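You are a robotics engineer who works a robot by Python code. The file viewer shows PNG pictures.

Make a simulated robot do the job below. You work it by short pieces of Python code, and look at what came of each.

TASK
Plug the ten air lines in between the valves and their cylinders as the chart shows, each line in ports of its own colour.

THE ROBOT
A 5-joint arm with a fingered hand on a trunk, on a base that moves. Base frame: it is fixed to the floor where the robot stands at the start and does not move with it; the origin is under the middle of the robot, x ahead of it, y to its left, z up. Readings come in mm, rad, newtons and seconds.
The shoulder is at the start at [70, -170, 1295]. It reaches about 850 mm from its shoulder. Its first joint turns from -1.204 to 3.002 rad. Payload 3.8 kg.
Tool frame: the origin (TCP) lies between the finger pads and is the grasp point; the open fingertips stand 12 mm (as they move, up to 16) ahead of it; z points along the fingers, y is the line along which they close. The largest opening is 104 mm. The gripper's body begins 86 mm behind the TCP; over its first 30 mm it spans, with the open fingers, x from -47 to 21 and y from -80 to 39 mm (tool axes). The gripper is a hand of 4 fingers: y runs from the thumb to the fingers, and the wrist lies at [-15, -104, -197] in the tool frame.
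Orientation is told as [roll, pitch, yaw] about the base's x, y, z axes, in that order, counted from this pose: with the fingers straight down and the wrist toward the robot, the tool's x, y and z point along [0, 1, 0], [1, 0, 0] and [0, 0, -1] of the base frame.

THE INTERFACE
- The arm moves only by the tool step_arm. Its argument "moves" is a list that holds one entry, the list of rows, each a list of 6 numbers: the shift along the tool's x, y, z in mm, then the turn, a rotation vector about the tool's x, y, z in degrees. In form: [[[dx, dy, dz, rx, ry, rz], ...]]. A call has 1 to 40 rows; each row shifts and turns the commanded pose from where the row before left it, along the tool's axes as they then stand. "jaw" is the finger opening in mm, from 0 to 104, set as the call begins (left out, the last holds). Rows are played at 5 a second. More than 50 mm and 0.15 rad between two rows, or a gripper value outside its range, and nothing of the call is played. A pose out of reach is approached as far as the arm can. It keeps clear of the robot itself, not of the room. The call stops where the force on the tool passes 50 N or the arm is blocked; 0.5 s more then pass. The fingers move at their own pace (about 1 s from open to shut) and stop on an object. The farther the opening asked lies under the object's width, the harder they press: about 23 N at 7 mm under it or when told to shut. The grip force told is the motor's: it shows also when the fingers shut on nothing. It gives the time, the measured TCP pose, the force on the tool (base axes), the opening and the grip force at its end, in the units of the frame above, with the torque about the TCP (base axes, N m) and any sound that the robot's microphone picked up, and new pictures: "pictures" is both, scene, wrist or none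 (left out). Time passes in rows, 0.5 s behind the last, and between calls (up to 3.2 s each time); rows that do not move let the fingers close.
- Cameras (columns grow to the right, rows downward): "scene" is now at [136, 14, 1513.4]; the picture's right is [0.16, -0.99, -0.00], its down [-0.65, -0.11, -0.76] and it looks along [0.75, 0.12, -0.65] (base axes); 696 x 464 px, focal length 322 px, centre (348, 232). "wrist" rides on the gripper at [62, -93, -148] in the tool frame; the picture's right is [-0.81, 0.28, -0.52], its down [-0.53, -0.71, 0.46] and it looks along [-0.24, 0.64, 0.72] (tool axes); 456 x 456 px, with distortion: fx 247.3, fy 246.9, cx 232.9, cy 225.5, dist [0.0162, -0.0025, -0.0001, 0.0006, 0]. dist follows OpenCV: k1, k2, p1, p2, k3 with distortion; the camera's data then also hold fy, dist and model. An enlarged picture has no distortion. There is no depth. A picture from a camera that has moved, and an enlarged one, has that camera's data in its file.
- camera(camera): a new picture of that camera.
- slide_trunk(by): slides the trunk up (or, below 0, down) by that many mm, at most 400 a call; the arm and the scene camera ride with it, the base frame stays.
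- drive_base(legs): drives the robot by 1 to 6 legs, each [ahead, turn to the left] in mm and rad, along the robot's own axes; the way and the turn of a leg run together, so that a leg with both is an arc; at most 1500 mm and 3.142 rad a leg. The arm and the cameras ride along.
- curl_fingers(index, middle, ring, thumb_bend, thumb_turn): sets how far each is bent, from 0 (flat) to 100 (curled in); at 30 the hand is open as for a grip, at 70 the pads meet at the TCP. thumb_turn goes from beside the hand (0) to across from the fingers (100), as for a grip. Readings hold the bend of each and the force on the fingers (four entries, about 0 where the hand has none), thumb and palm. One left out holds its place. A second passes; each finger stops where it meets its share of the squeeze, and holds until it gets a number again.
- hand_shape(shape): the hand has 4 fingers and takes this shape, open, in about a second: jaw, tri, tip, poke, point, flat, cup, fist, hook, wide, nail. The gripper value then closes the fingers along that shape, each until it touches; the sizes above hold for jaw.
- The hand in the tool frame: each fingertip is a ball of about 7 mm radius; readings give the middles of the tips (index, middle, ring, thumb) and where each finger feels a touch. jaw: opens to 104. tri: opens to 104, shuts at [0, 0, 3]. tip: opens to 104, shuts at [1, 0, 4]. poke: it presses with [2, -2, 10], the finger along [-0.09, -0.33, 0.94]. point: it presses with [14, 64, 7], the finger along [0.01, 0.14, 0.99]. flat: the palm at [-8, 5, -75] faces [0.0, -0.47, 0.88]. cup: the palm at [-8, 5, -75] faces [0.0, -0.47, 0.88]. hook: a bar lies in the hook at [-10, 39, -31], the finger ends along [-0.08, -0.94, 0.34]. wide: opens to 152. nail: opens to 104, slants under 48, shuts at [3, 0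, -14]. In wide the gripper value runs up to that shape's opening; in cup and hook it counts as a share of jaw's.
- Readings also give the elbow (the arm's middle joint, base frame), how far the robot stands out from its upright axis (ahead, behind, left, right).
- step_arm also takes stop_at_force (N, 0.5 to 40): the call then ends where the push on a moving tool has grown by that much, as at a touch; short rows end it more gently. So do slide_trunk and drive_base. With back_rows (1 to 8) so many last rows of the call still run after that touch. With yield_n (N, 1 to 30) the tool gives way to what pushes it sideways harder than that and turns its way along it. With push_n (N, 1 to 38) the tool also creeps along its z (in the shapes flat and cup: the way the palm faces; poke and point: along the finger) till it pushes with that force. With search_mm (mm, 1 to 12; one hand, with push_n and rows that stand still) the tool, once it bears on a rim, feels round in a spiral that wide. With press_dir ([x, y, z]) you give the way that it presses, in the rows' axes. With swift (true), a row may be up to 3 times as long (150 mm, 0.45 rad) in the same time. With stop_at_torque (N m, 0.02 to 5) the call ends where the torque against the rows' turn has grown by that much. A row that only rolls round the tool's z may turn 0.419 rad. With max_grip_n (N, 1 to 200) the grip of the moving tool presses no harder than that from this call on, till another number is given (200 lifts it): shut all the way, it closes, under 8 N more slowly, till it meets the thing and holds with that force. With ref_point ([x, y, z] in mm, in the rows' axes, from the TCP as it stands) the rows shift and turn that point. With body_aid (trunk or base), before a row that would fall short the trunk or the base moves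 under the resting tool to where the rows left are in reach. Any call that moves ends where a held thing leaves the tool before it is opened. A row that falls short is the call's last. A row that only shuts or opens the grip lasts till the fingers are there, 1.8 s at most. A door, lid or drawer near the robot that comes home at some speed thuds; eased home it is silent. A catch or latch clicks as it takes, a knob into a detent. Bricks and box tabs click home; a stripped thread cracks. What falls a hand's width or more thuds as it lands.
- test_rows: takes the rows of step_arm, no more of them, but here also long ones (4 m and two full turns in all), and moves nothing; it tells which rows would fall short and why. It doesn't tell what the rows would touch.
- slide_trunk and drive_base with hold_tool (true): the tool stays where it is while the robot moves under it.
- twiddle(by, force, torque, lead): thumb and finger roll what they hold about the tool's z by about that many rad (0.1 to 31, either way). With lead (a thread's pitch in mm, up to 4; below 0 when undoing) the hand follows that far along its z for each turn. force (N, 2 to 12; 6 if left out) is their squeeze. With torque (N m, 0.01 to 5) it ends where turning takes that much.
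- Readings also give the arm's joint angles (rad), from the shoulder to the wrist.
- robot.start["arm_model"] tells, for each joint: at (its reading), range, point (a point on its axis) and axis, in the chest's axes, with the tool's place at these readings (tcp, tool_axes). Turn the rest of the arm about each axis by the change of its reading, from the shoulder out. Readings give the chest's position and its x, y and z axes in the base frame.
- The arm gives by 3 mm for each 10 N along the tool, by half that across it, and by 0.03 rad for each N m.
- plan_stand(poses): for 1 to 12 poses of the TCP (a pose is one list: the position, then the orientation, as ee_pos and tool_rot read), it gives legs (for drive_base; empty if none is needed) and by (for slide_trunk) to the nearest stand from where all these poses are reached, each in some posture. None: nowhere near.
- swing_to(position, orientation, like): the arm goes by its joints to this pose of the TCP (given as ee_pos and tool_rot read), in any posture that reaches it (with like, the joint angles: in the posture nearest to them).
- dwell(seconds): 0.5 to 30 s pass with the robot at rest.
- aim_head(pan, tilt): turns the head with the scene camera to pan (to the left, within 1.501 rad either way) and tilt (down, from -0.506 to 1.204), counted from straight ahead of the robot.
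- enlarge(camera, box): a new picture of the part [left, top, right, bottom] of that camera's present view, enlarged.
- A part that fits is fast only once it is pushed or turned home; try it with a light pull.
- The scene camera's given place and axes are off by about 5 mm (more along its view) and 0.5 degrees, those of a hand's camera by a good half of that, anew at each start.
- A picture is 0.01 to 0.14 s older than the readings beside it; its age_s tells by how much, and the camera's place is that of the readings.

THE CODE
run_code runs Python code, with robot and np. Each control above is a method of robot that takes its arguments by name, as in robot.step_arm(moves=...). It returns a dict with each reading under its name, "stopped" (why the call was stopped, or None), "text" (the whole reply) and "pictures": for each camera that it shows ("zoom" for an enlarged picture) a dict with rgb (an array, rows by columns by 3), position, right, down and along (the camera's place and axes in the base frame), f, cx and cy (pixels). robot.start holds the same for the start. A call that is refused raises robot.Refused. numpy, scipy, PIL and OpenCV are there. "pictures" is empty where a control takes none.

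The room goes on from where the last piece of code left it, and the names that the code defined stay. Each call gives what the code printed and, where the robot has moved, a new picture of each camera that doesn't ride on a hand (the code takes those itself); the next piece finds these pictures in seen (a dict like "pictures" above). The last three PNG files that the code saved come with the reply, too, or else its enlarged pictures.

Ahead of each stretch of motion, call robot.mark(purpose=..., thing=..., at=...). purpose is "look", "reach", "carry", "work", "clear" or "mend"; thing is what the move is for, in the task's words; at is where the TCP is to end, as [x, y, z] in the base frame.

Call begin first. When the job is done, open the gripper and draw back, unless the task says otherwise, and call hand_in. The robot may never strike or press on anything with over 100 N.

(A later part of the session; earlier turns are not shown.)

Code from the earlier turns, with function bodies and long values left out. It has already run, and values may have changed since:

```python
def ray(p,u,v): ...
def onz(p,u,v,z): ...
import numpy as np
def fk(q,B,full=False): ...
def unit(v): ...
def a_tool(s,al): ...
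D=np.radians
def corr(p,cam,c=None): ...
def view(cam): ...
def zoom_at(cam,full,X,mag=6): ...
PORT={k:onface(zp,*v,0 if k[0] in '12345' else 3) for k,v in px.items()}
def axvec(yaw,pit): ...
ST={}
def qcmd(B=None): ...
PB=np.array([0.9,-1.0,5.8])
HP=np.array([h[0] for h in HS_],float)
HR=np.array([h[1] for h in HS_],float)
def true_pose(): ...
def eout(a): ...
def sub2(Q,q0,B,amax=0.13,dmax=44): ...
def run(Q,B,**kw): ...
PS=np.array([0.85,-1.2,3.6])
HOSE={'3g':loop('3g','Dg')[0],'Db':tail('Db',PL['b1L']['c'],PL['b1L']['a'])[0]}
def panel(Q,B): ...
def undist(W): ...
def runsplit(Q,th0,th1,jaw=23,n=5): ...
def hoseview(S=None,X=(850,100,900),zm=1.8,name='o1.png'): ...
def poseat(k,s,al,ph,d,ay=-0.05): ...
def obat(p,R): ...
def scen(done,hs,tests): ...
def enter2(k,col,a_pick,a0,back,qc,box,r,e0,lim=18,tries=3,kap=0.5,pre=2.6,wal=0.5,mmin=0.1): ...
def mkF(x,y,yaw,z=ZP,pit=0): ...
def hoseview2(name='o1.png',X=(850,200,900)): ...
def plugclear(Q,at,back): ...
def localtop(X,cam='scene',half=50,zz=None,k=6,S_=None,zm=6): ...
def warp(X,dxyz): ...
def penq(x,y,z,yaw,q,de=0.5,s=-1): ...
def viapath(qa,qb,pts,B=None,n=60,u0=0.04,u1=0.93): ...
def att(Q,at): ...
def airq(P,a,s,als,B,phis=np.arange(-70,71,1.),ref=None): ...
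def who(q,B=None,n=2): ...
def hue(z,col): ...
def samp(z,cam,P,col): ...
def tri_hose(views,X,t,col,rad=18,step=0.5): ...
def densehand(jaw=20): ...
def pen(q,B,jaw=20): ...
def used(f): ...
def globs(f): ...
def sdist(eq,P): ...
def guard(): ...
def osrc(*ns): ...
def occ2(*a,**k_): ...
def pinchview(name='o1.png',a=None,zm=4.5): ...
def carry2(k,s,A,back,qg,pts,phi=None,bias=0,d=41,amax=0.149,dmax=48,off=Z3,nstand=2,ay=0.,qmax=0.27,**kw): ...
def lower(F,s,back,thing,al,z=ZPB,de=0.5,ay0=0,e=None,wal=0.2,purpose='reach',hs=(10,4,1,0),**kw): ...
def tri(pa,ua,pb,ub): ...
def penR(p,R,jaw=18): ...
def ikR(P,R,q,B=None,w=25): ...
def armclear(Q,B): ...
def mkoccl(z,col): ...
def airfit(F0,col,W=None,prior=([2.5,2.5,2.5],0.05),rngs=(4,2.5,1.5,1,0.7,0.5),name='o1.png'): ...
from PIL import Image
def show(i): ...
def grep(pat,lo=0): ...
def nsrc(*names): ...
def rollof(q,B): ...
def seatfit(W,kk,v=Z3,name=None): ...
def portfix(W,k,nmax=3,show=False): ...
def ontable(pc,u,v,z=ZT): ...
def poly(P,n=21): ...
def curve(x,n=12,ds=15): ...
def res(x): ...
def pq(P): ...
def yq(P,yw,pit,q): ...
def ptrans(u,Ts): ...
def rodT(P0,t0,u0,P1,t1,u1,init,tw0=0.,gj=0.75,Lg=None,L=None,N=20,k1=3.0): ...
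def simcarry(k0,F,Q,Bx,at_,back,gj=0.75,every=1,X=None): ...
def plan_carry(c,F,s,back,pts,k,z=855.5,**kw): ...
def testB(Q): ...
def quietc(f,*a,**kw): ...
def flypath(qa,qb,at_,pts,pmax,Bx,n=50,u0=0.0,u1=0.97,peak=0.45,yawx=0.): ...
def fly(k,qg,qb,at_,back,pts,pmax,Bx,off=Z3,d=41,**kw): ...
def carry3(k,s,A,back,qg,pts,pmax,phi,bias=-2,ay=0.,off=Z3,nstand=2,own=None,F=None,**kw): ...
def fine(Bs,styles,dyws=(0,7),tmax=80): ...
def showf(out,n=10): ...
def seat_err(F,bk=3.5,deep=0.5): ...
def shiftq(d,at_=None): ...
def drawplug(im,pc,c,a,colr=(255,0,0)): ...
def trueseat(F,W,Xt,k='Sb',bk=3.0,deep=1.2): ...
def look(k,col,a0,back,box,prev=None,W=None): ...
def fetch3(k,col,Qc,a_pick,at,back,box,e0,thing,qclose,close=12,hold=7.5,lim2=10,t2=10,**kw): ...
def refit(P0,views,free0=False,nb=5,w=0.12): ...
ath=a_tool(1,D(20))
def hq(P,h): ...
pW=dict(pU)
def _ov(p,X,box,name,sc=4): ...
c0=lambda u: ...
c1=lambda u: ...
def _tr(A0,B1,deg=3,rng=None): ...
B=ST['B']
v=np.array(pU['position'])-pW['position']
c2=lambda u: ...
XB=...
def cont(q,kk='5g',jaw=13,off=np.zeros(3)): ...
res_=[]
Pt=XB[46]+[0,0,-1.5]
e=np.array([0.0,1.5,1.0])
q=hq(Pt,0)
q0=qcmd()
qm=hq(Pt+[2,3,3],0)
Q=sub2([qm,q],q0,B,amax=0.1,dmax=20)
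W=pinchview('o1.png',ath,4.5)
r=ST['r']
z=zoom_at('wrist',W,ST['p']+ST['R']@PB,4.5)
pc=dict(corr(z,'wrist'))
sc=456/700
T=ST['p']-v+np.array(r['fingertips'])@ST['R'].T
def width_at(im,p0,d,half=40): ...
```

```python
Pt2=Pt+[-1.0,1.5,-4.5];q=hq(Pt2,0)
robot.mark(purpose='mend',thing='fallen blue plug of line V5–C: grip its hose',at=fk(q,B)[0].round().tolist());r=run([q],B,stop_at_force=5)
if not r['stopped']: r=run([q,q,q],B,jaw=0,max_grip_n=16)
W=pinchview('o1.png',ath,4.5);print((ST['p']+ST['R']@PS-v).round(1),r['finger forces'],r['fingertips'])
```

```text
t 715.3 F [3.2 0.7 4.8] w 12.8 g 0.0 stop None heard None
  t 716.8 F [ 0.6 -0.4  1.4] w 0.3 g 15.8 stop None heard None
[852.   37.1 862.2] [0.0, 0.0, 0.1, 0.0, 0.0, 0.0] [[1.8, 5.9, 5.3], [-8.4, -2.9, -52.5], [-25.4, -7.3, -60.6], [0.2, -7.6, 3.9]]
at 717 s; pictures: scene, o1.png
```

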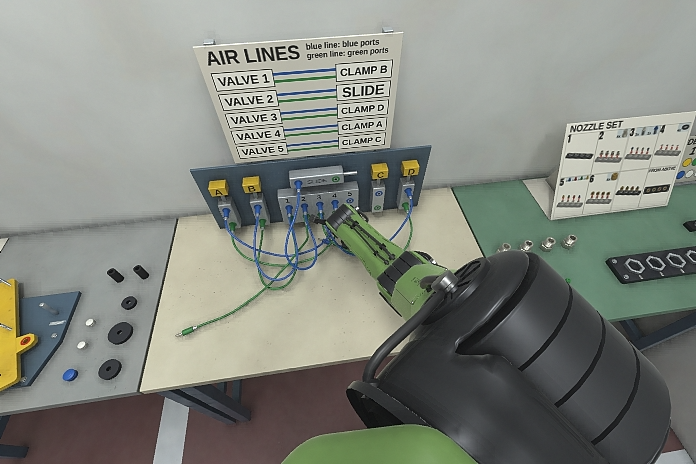

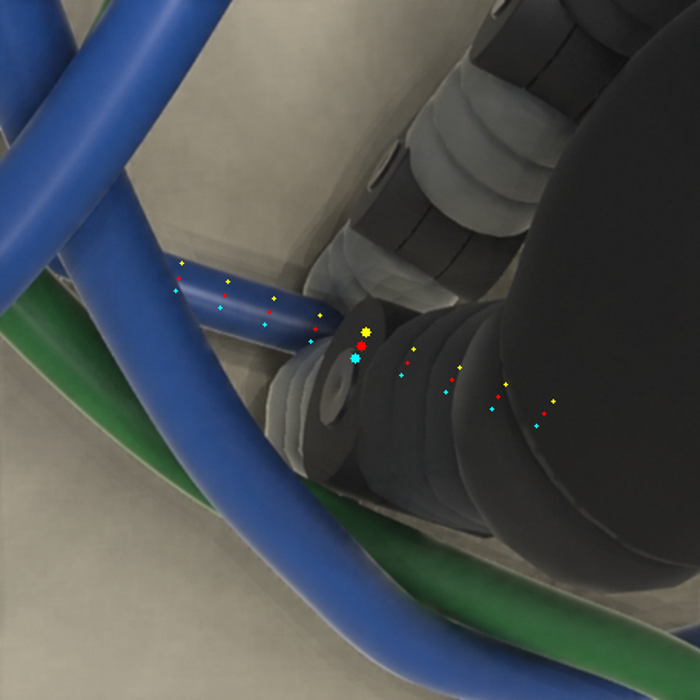

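```python
def wview(name='o2.png',box=(150,250,560,620),X=None,sc=3):
    W=true_pose();U=undist(W);p=dict(corr(U,'wrist'));p['position']=np.array(p['position'])-v;p['rgb']=U['rgb'];_ov(p,np.zeros((0,3)) if X is None else X,box,name,sc);return p
pW3=wview(X=XB[::10])
z=robot.enlarge(camera='scene',box=[270,170,420,270])['pictures']['zoom'];Image.fromarray(z['rgb']).resize((1044,696),Image.LANCZOS).save('o1.png')
```

```text
at 717 s; pictures: o2.png, o1.png
```

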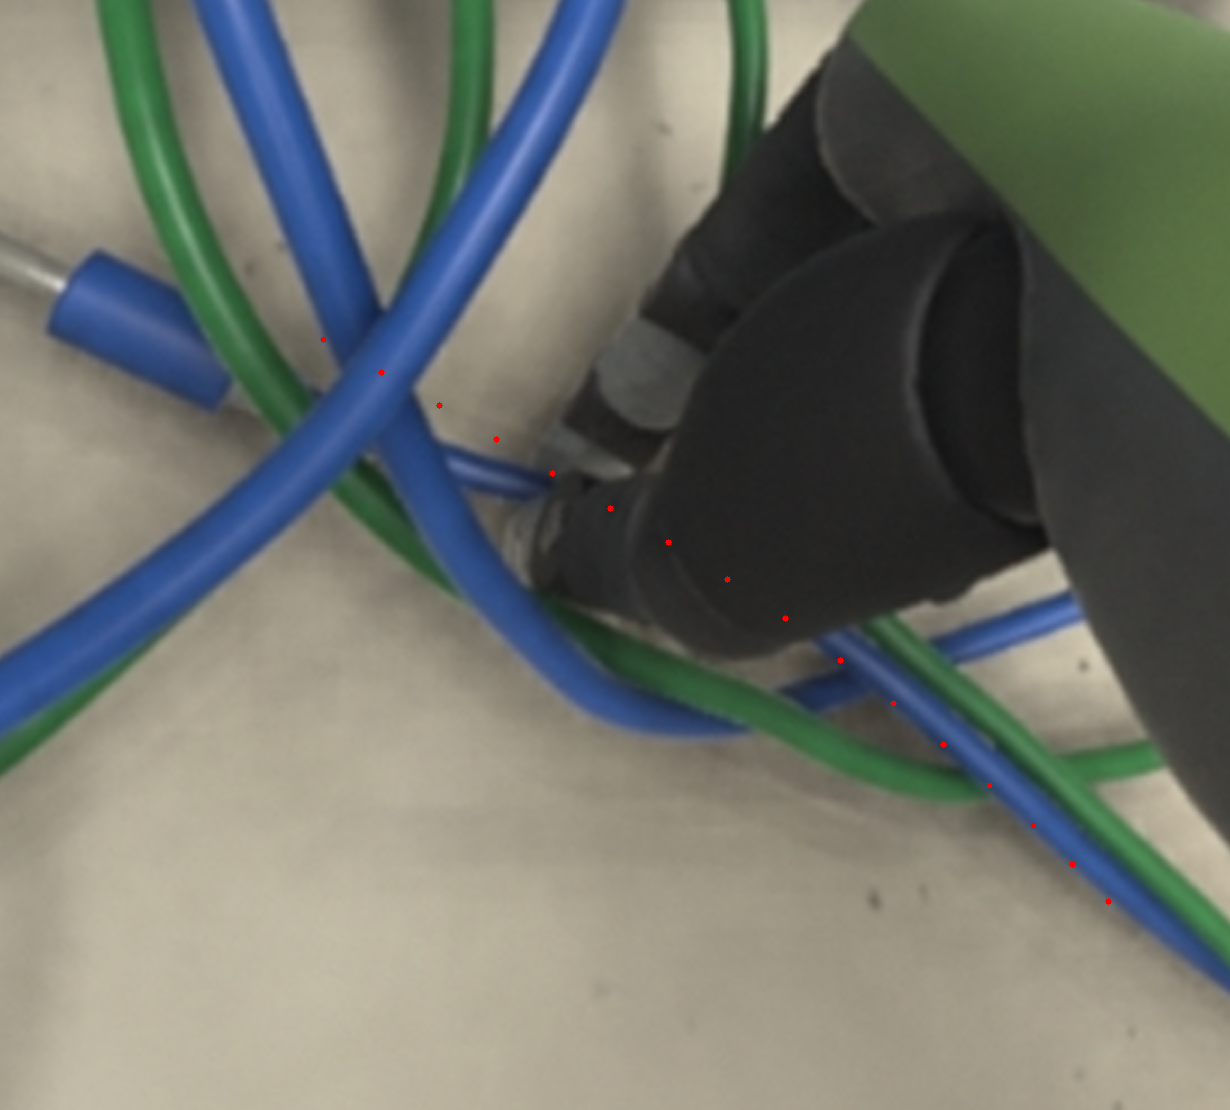

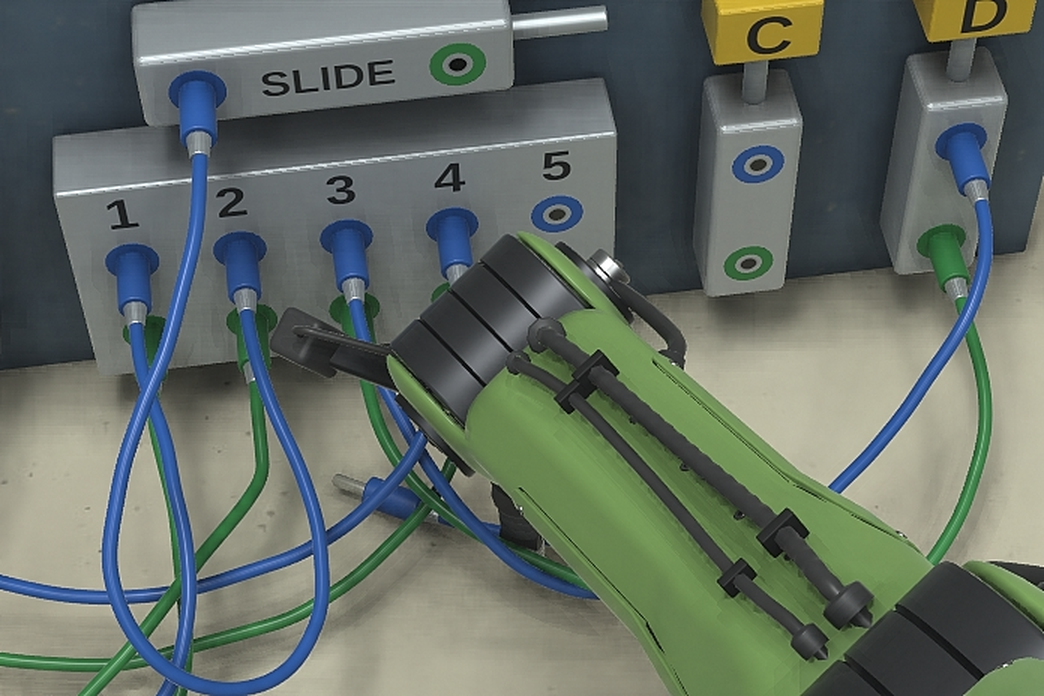

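```python
c3=lambda u:np.array(u)/3+[150,250]-0.5
print('front',onz(pW3,*c3((75,293)),857.3).round(1),'rear',onz(pW3,*c3((232,378)),858).round(1))
pts=[(850,33,868),(845,25,878),(837,13,888),(828,0,895),(820,-11,899),(814,-19,899)]
Q=np.array([hq(np.array(p_,float),0) for p_ in pts]);q0=qcmd();Q=sub2(Q,q0,B,amax=0.06,dmax=9);print(len(Q),[pen(q,B,2) for q in Q[::2]],testB(Q),Q[-1].round(2))
robot.mark(purpose='mend',thing='fallen blue plug of line V5–C: draw it out from under the hoses',at=fk(Q[-1],B)[0].round().tolist());r=run(Q,B)
pW4=wview(X=XB[::10],box=(120,200,560,620));pinchview('o1.png',ath,3);print((ST['p']+ST['R']@PS-v).round(1))
```

```text
front [887.9 108.2 857.3] rear [874.6  86.9 858. ]
11 [{'3g': -1, '3b': 2, '5g': -10}, {'3g': 1, '3b': 5, '5g': -11}, {'3g': 5, '3b': 7, '5g': -9}, {'3g': 7, '3b': 7, '5g': -5}, {'3g': 9, '3b': 9, '5g': -1}, {'3g': 8, '3b': 10, '5g': -4}] every row is in reach [ 0.01  0.55  1.31 -1.08  1.33]
  t 720.0 F [ 0.2  0.2 -0.5] w 0.3 g 16.0 stop None heard None
[815.1 -19.1 895.8]
at 720 s; pictures: scene, o2.png, o1.png
```

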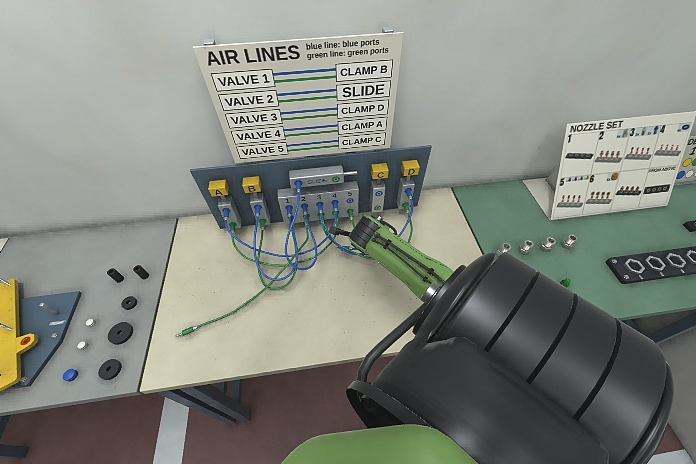

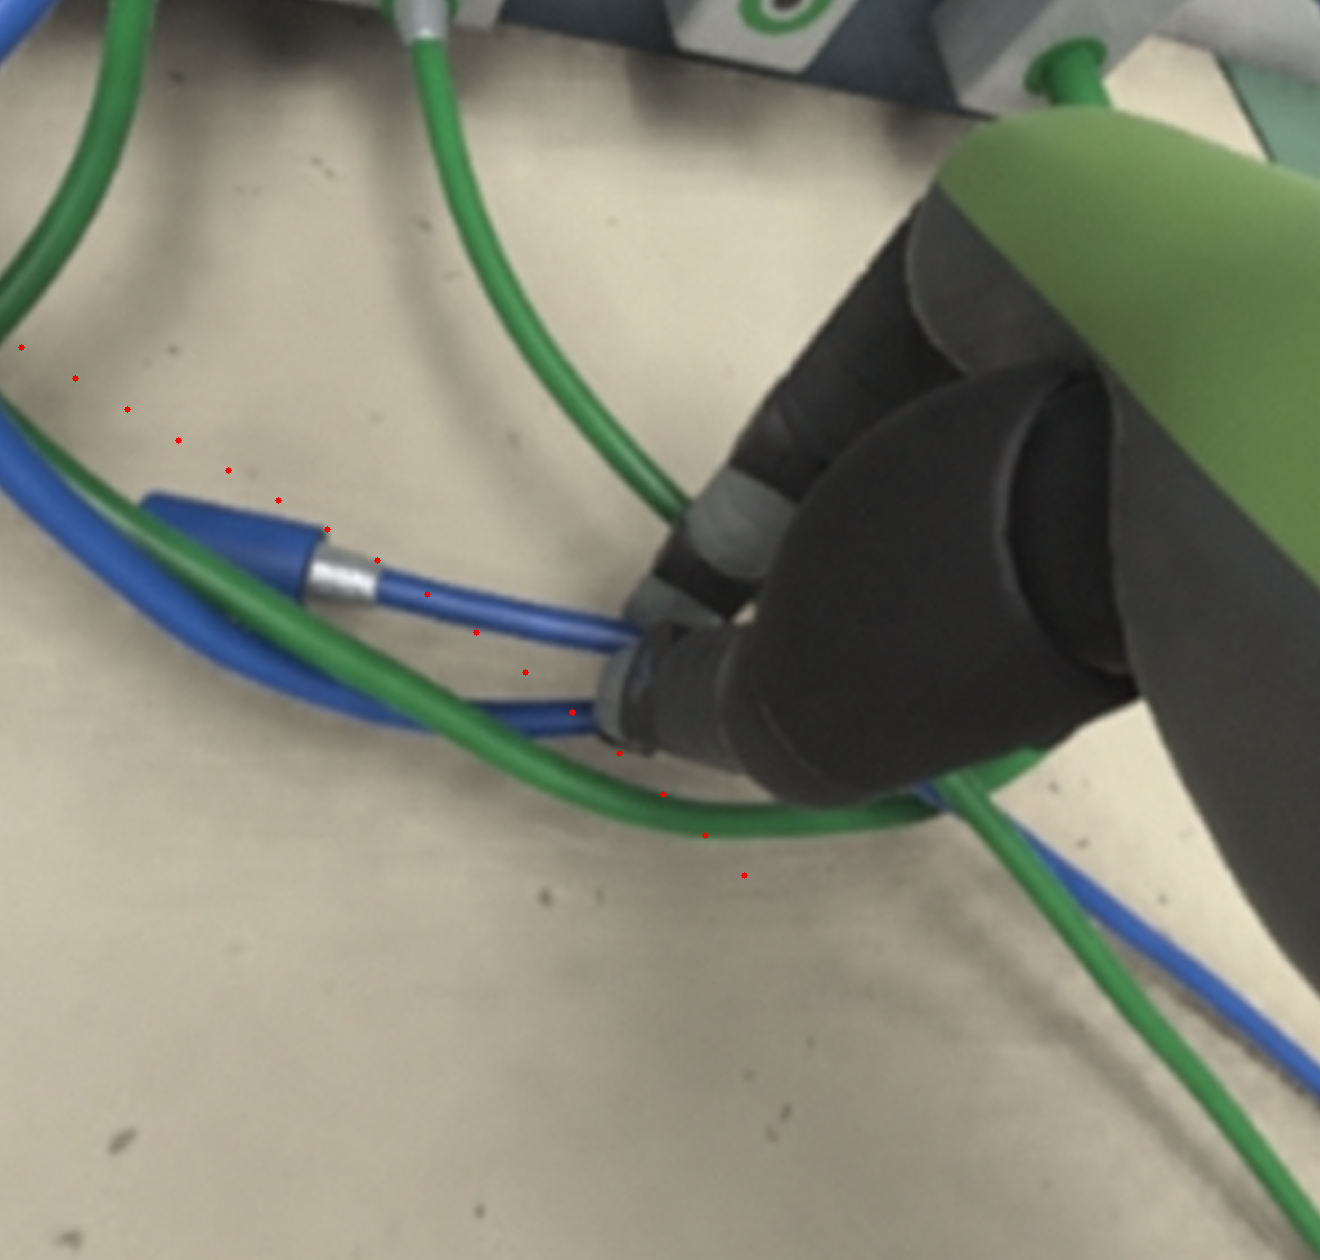

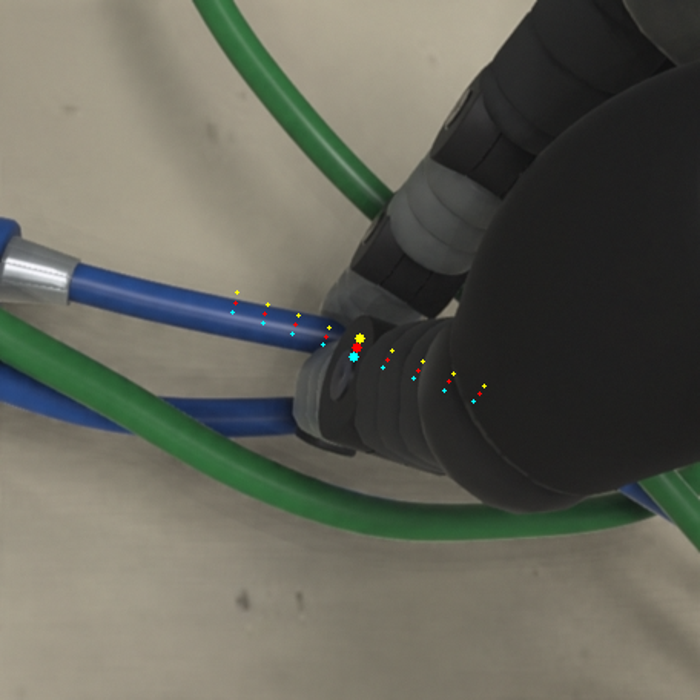

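```python
nsrc('airfit','trueseat','seat_err','mplug','wrist_plug')
c4=lambda u:np.array(u)/3+[120,200]-0.5
for z0 in (870,880,890,900):
    A_=onz(pW4,*c4((315,570)),z0);w_=np.linalg.norm(c4((328,530))-c4((303,605)));print(z0,A_.round(1),round(w_/pW4['f']*((A_-pW4['position'])@pW4['along']),1),onz(pW4,*c4((630,638)),z0).round(1))
print([onz(pW4,*c4(u),z0).round() for u,z0 in (((930,793),885),((1100,905),870),((1310,1085),858))])
```

```text
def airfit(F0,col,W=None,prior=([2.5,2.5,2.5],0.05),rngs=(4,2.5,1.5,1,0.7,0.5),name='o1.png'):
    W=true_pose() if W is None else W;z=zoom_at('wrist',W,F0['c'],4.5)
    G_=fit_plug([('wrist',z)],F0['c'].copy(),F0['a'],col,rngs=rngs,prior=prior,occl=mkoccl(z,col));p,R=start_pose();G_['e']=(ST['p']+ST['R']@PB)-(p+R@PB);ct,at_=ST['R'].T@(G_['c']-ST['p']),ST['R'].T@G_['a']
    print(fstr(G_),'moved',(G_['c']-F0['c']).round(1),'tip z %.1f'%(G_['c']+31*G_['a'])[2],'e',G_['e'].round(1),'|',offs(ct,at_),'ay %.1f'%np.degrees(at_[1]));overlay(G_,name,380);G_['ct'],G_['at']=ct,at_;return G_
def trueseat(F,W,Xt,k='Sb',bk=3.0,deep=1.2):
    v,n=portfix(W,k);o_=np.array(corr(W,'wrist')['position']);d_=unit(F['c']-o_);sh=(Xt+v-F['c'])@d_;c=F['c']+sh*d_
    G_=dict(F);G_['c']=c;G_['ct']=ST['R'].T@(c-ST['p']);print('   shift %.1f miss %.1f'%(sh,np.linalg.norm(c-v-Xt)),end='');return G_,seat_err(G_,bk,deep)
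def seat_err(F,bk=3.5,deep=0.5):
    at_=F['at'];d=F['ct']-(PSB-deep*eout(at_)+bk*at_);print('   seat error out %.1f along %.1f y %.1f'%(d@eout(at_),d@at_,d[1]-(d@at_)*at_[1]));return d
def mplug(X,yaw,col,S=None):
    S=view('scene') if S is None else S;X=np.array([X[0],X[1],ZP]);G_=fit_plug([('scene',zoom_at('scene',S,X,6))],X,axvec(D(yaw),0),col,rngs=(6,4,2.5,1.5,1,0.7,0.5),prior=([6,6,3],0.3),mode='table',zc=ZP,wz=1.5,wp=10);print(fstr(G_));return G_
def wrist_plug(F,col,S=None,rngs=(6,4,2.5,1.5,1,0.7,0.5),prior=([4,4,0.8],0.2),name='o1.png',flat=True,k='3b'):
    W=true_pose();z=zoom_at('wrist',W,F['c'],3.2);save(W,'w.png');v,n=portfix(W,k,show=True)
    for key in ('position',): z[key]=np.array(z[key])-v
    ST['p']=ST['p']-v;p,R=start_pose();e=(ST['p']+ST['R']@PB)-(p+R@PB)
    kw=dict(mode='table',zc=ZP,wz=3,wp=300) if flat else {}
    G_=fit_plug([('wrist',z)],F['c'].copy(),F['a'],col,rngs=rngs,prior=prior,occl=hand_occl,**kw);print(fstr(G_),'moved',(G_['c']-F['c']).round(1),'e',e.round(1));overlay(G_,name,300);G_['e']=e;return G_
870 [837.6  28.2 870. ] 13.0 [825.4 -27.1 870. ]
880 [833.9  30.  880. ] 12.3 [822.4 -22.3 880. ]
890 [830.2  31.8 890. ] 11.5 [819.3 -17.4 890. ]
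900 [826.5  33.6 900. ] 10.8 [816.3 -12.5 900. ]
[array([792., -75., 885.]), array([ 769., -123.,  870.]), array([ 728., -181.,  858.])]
at 720 s; pictures: none, as the robot has not moved
```

```python
pts=[(821,-24,899),(829,-28,902),(834,-29,911),(835,-27,922),(835,-22,931)]
Q=np.array([hq(np.array(p_,float),0) for p_ in pts]);q0=qcmd();Q=sub2(Q,q0,B,amax=0.06,dmax=12);print(len(Q),testB(Q),Q[-1].round(2),panel(Q,B).min())
robot.mark(purpose='mend',thing='fallen blue plug of line V5–C: lift it into the open',at=fk(Q[-1],B)[0].round().tolist());r=run(Q,B)
pW5=wview(box=(100,160,560,620));print((ST['p']+ST['R']@PS-v).round(1))
z=robot.enlarge(camera='scene',box=[290,180,410,260])['pictures']['zoom'];Image.fromarray(z['rgb']).resize((1044,696),Image.LANCZOS).save('o1.png');zS5=z
```

```text
5 every row is in reach [ 0.02  0.6   1.37 -1.13  1.32] 82.46547928090197
  t 722.2 F [-1.6 -0.7  0.6] w 0.3 g 16.5 stop None heard None
[836.4 -21.5 927.2]
at 722 s; pictures: scene, o2.png, o1.png
```

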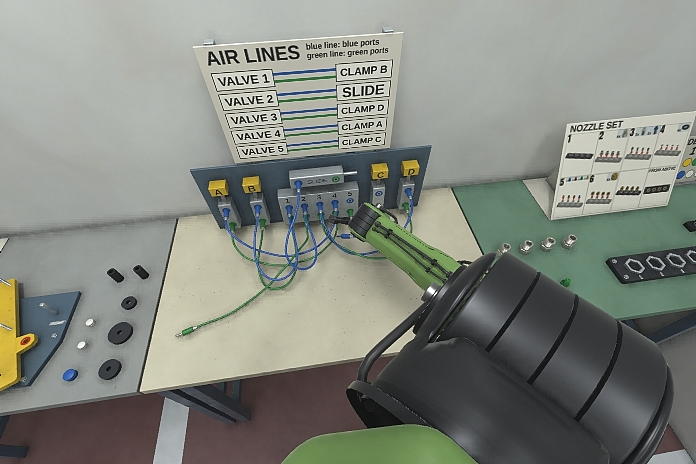

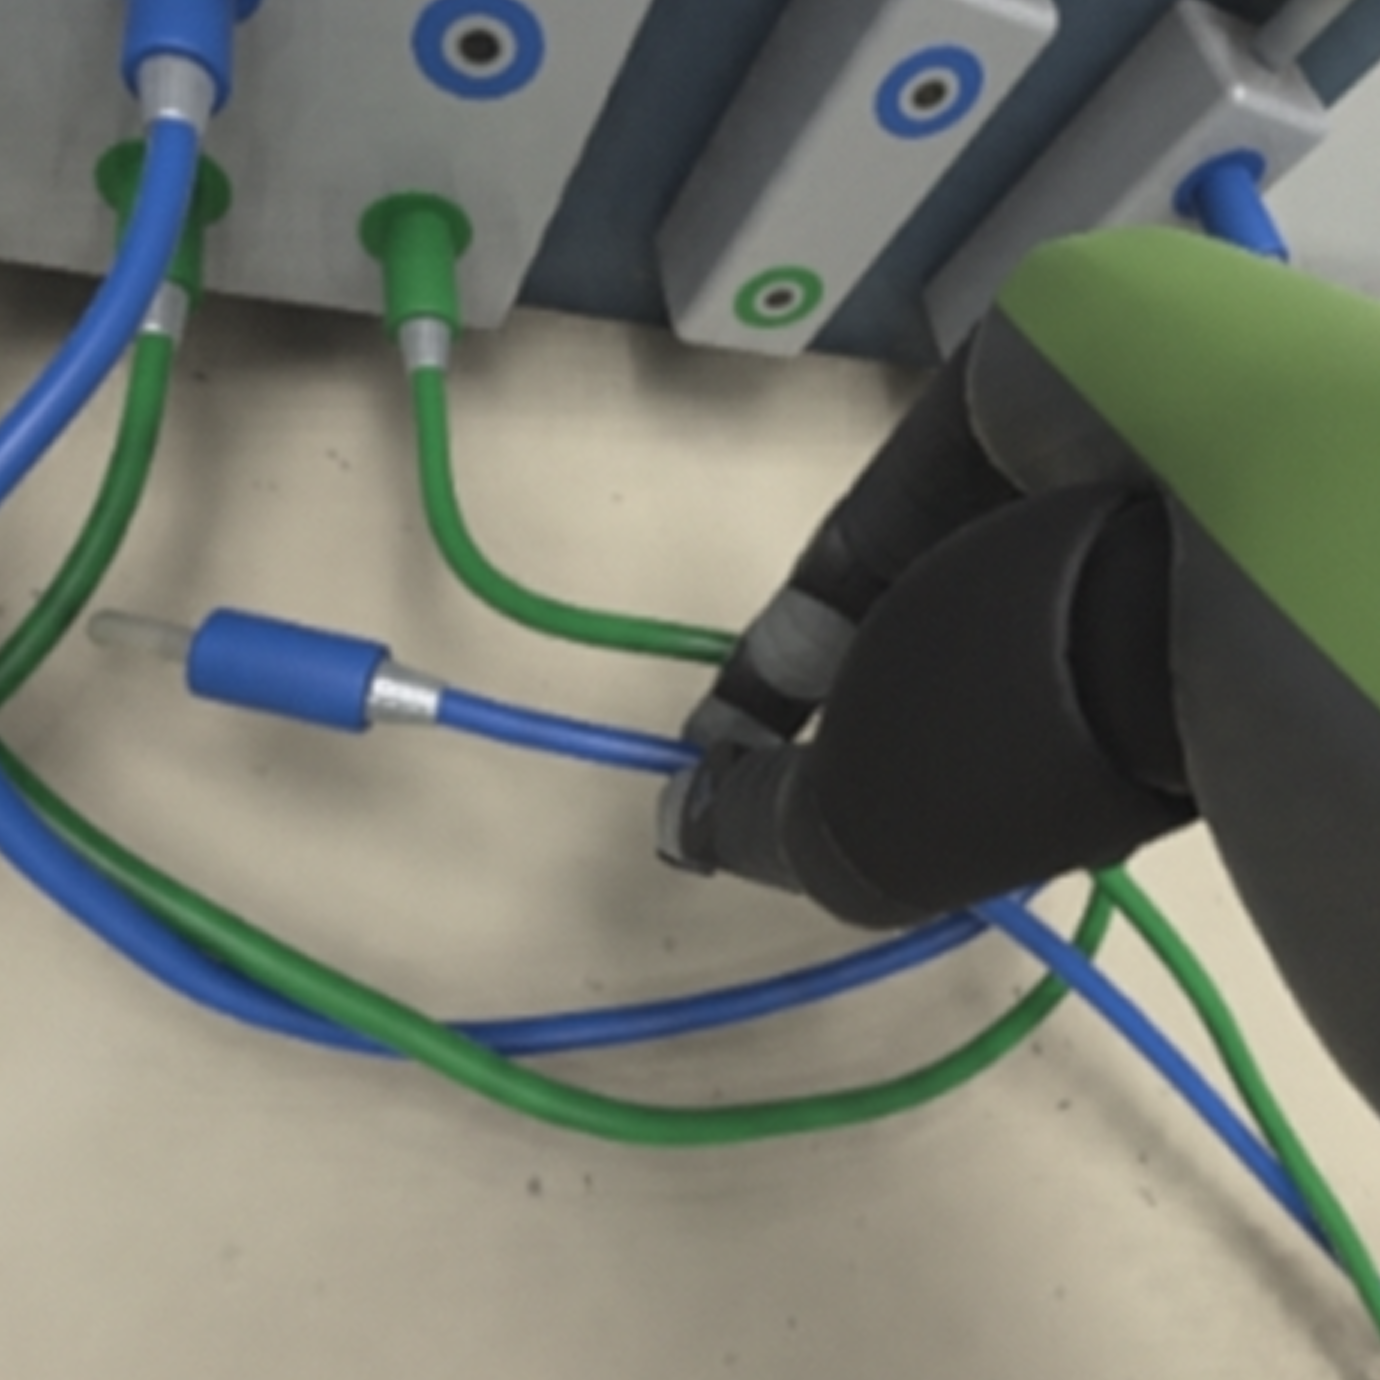

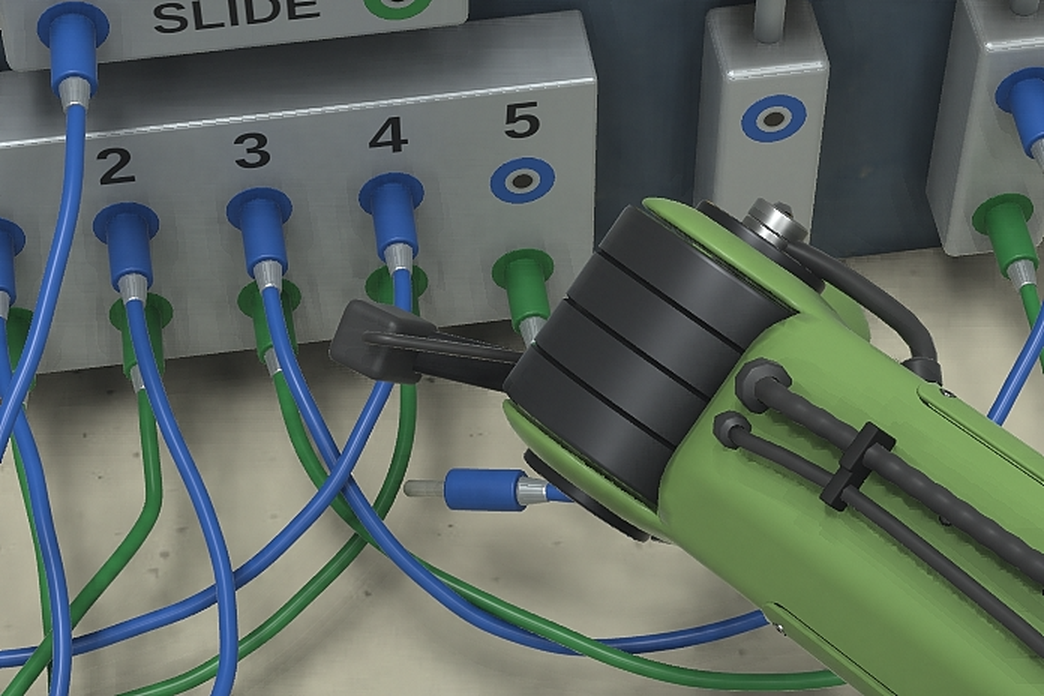

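```python
S=view('scene');pS=dict(corr(zS5,'scene'));vs,ns=portfix(S,'5b') if False else (np.zeros(3),0)
sc=zS5['rgb'].shape[1]/1044;cs=lambda u:np.array(u)*sc-0.5;c5=lambda u:np.array(u)/3+[100,160]-0.5
print('port5b',tri(pS,cs((523,181)),pW5,c5((480,47)))[0].round(1),PORT['5b'],'Cb',tri(pS,cs((773,118)),pW5,c5((930,93)))[0].round(1),PORT['Cb'])
for nm,a_,b_ in (('tip',(404,488),(88,624)),('front',(447,489),(200,652)),('rear',(522,490),(376,688)),('ferr',(547,491),(440,703))):
    X_,d_=tri(pS,cs(a_),pW5,c5(b_));print(nm,X_.round(1),round(d_,1))
_A=np.array([(407,400),(406,440),(395,480),(378,515),(350,550)]);_t=np.arange(5.)
for ub in ((152,380),(135,480),(100,560),(50,630),(5,685)):
    best=min((tri(pS,cs((np.interp(t_,_t,_A[:,0]),np.interp(t_,_t,_A[:,1]))),pW5,c5(ub))[1],t_) for t_ in np.arange(0,4,0.02));t_=best[1];print('4g',tri(pS,cs((np.interp(t_,_t,_A[:,0]),np.interp(t_,_t,_A[:,1]))),pW5,c5(ub))[0].round(1),np.round(best,2))
```

```text
port5b [960.7  17.8 952.2] [958.401  18.035 954.38 ] Cb [965.2 -69.9 970.5] [963.811 -69.798 971.38 ]
tip [867.7  67.  902.7] 0.6
front [861.2  52.2 909. ] 0.0
rear [854.4  27.6 914.2] 0.8
ferr [850.5  19.2 918.2] 0.1
4g [996.4  63.1 791.3] [3.58 0.  ]
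4g [921.2  64.4 859.4] [0.   1.04]
4g [861.2  65.7 935.1] [0.01 1.12]
4g [868.1  72.2 899.4] [0.01 2.4 ]
4g [ 806.4   65.2 1024.3] [0.01 0.16]
at 722 s; pictures: none, as the robot has not moved
```

```python
pts=[(837,-19,937),(841,-12,938),(843,-8,933),(843,-8,922),(842.5,-8,911),(842,-8,901),(842,-8,896)]
Q=np.array([hq(np.array(p_,float),0) for p_ in pts]);q0=qcmd();Q=sub2(Q,q0,B,amax=0.06,dmax=12);print(len(Q),testB(Q),Q[-1].round(2),panel(Q,B).min())
robot.mark(purpose='mend',thing='fallen blue plug of line V5–C: rest its pin on the V4 hose',at=fk(Q[-1],B)[0].round().tolist());r=run(Q,B)
pW6=wview(box=(100,160,560,620));print((ST['p']+ST['R']@PS-v).round(1))
z=robot.enlarge(camera='scene',box=[290,180,410,260])['pictures']['zoom'];Image.fromarray(z['rgb']).resize((1044,696),Image.LANCZOS).save('o1.png');zS6=z
```

```text
7 every row is in reach [ 0.13  0.53  1.16 -1.04  1.27] 72.9384833791005
  t 724.1 F [-2.5 -1.5  0. ] w 0.3 g 16.4 stop None heard None
[842.2  -6.4 893.7]
at 724 s; pictures: scene, o2.png, o1.png
```

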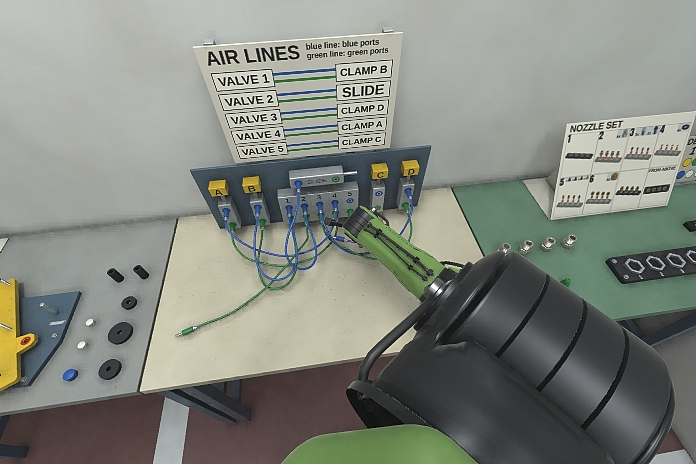

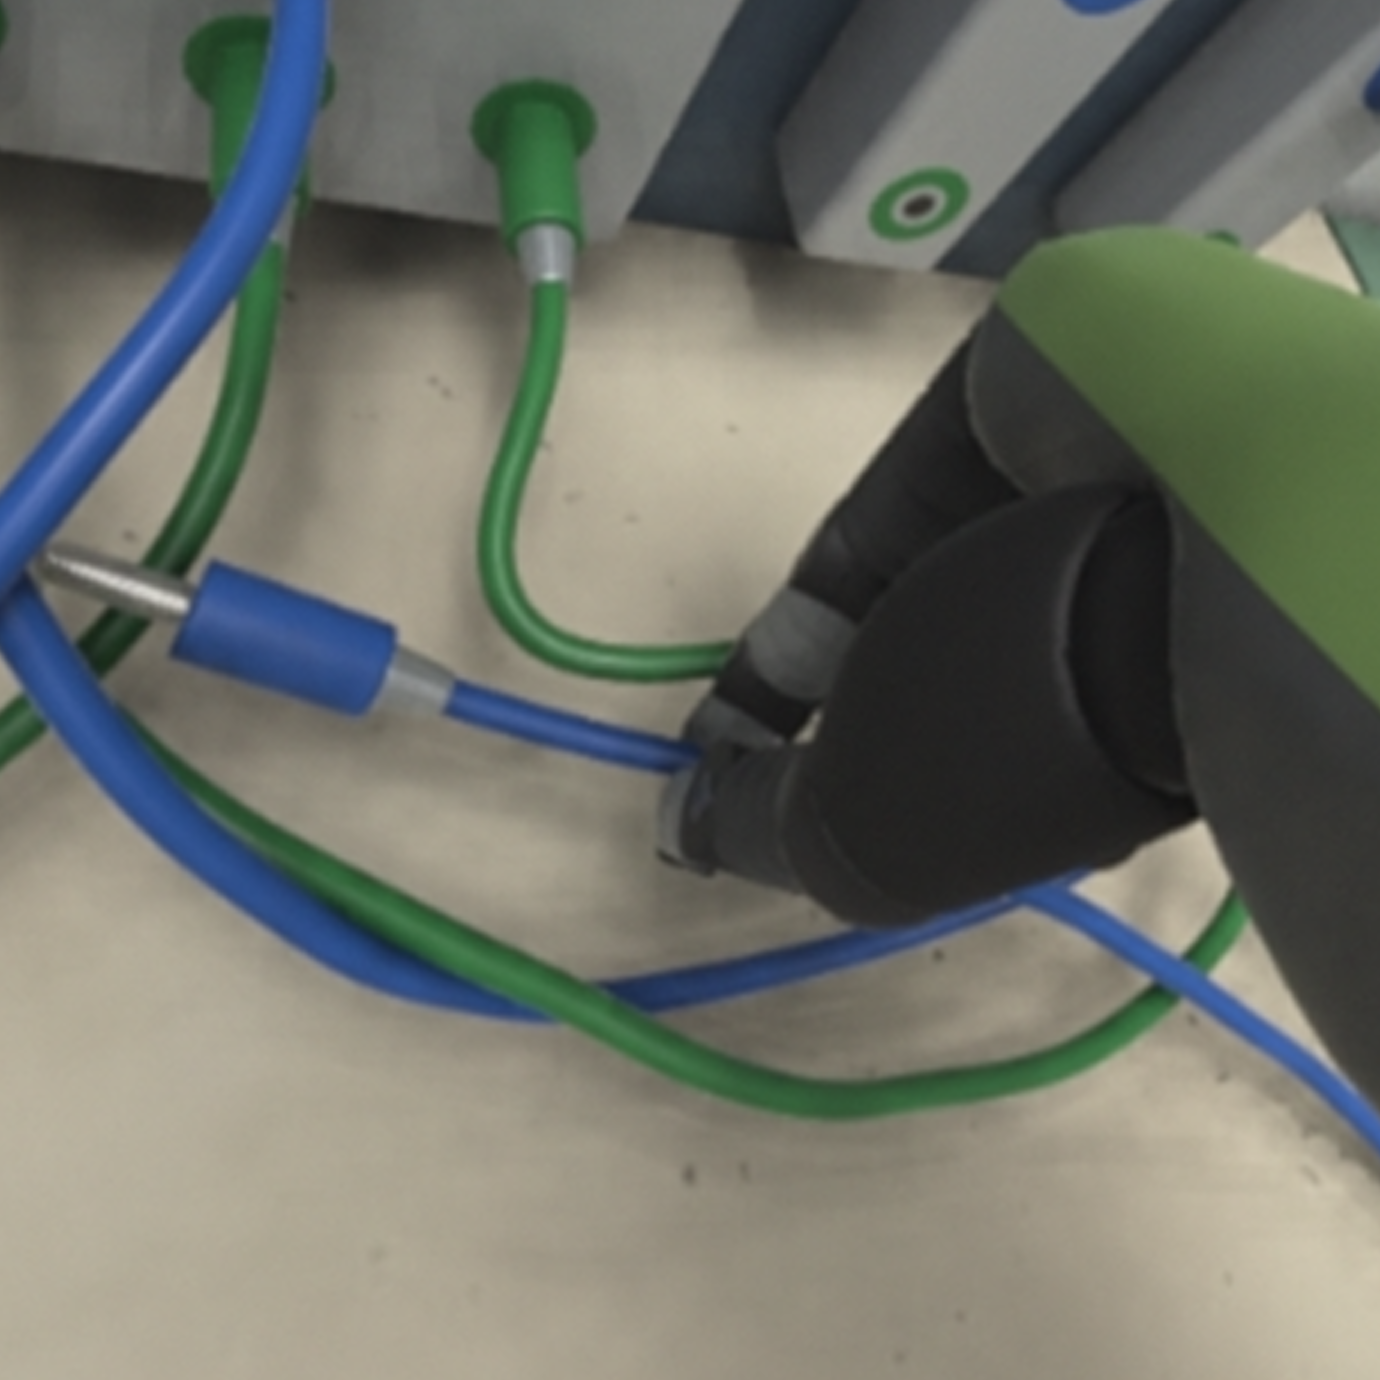

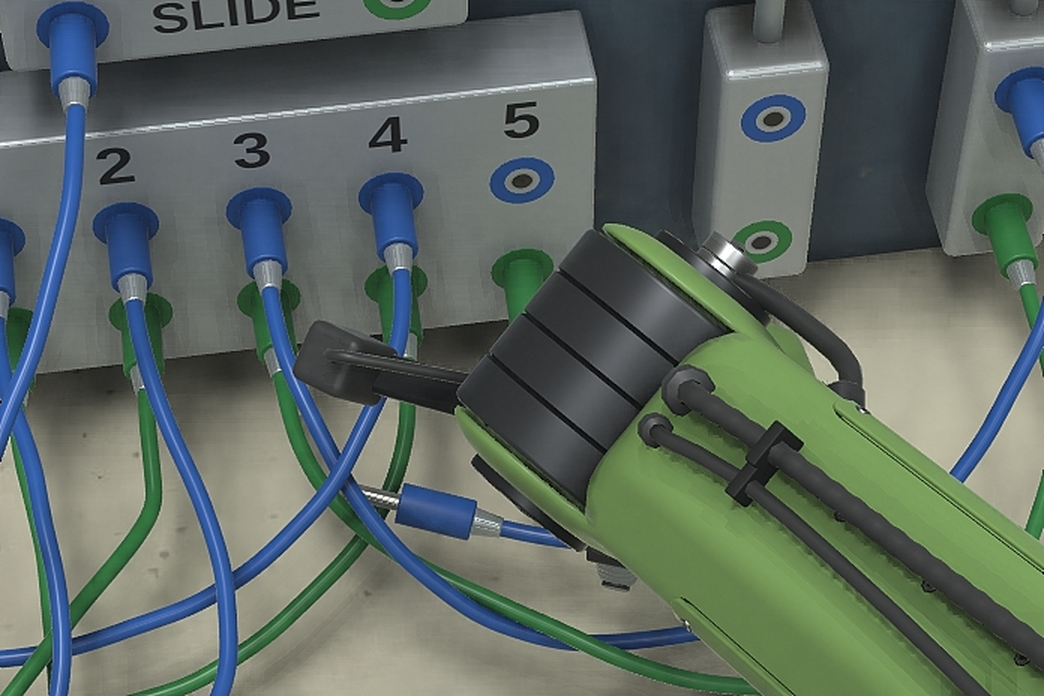

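```python
print(ST['r']['finger forces'],ST['r']['bend'],ST['r']['torque'])
q=qcmd();robot.mark(purpose='mend',thing='fallen blue plug of line V5–C: let go of its hose',at=fk(q,B)[0].round().tolist());r=run([q,q],B,jaw=22)
print(r['finger forces'],r['bend'],r['torque'])
pW7=wview(box=(100,160,560,620));print((ST['p']+ST['R']@PS-v).round(1))
z=robot.enlarge(camera='scene',box=[290,170,470,290])['pictures']['zoom'];Image.fromarray(z['rgb']).resize((1044,696),Image.LANCZOS).save('o1.png');zS7=z
```

```text
[0.1, 0.0, 0.0, 0.0, 0.0, 0.0] [67.0, 100.0, 100.0, 70.0, 100.0] [0.05, 0.0, -0.04]
  t 725.3 F [-0.6 -0.8 -0.9] w 22.9 g 0.1 stop None heard None
[0.0, 0.1, 0.0, 0.0, 0.0, 0.1] [60.0, 95.0, 95.0, 62.0, 100.0] [-0.01, 0.0, -0.04]
[841.5  -9.3 894.2]
at 726 s; pictures: scene, o2.png, o1.png
```

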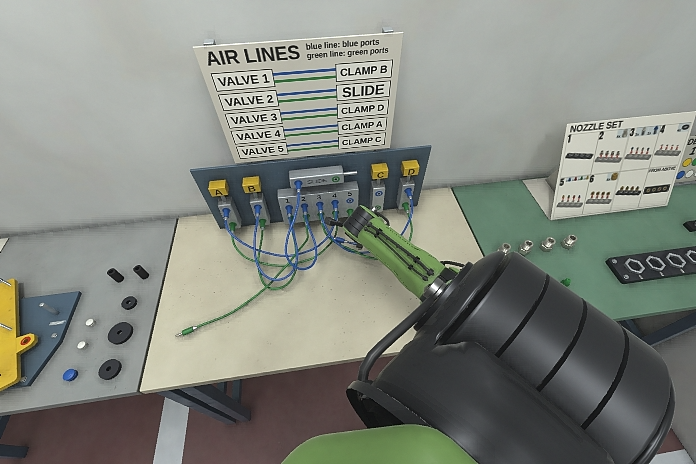

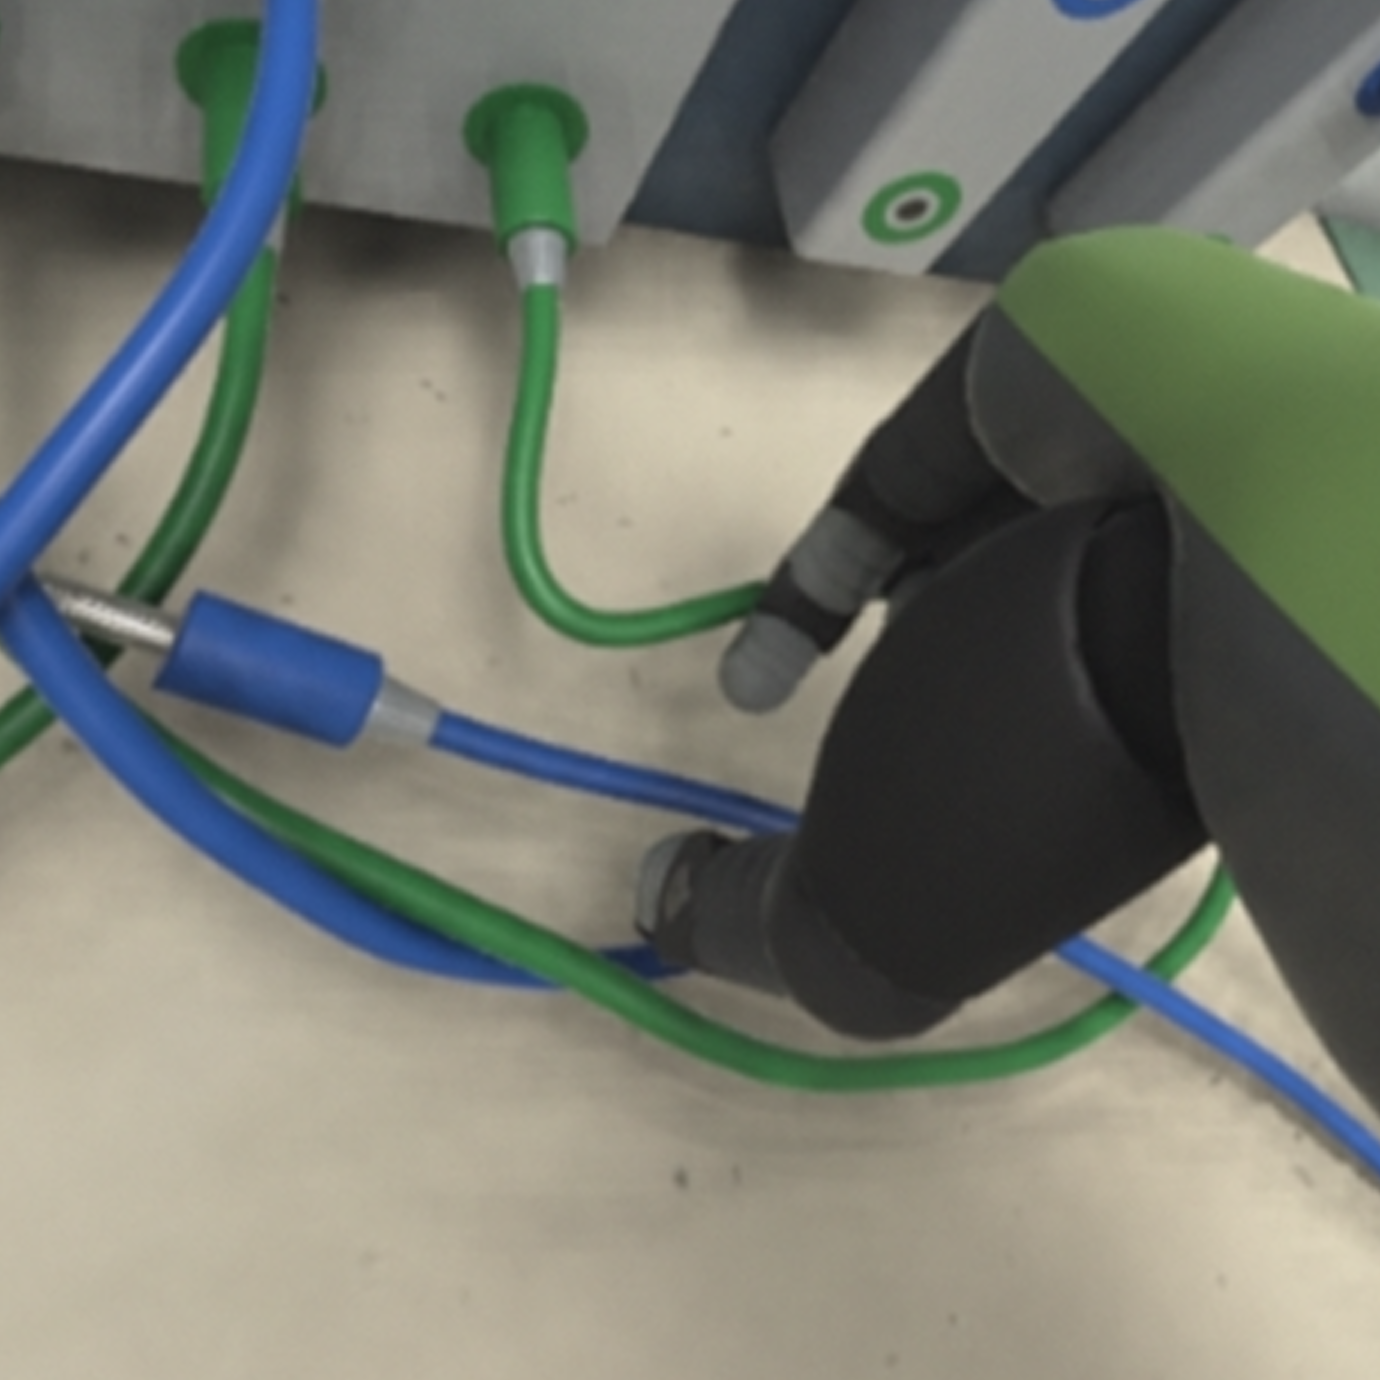

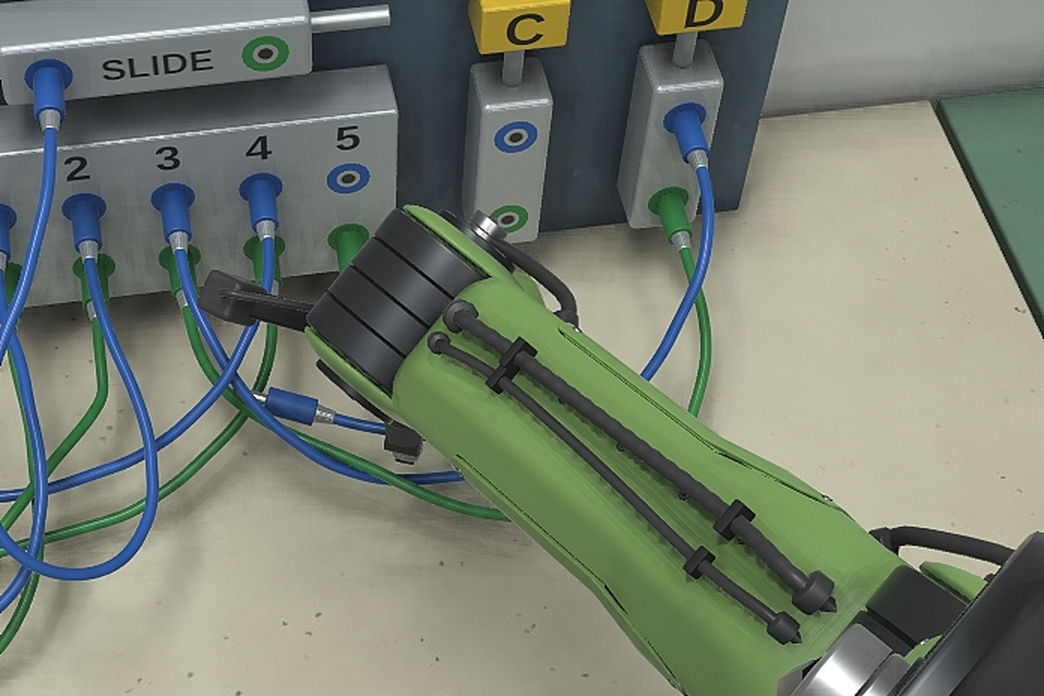

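```python
W=true_pose();p_,R_=ST['p']-v,ST['R']
z=robot.enlarge(camera='wrist',box=[165,190,305,330])['pictures']['zoom'];Image.fromarray(z['rgb']).resize((912,912),Image.LANCZOS).save('o1.png');pz=dict(corr(z,'wrist'));pz['position']=np.array(pz['position'])-v
c7=lambda u:np.array(u)/3+[100,160]-0.5
for u in ((540,300),(527,450),(530,570),(610,628),(700,612),(755,596)):
    o_,d_=ray(pW7,*c7(u));print(u,[((o_+t_*d_).round().astype(int).tolist(),(R_.T@(o_+t_*d_-p_)).round().astype(int).tolist()) for t_ in (175,190,205)])
print(np.c_[HP.round(),np.round(HR)].astype(int).tolist());print(R_.round(2))
```

```text
(540, 300) [([908, 23, 920], [63, 39, -20]), ([917, 19, 909], [63, 50, -10]), ([926, 15, 898], [64, 61, 1])]
(527, 450) [([889, 22, 907], [52, 24, -7]), ([897, 18, 895], [52, 34, 5]), ([905, 14, 883], [51, 43, 16])]
(530, 570) [([873, 20, 898], [42, 11, 2]), ([879, 16, 886], [41, 20, 14]), ([886, 12, 873], [39, 28, 26])]
(610, 628) [([864, 8, 899], [27, 9, 1]), ([869, 3, 886], [24, 17, 13]), ([875, -3, 873], [22, 26, 25])]
(700, 612) [([864, -5, 905], [17, 16, -7]), ([870, -11, 892], [13, 24, 5]), ([875, -17, 880], [9, 33, 16])]
(755, 596) [([865, -12, 909], [11, 20, -12]), ([871, -19, 898], [7, 29, -1]), ([877, -26, 886], [3, 38, 10])]
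[[1, 16, 6, 7], [1, -17, 6, 8], [3, 24, -14, 9], [7, 37, -32, 10], [-10, 19, -25, 10], [-27, 15, -29, 9], [-26, -9, -34, 8], [10, 30, -66, 13], [-33, 28, -68, 13], [-12, -15, -100, 36], [0, -27, -16, 10], [0, -40, -50, 15], [0, -40, -90, 22], [62, -93, -156, 22], [-15, -65, -145, 40], [-15, -104, -197, 58]]
[[ 0.49  0.87 -0.01]
 [ 0.87 -0.49  0.09]
 [ 0.07 -0.06 -1.  ]]
at 726 s; pictures: o1.png
```

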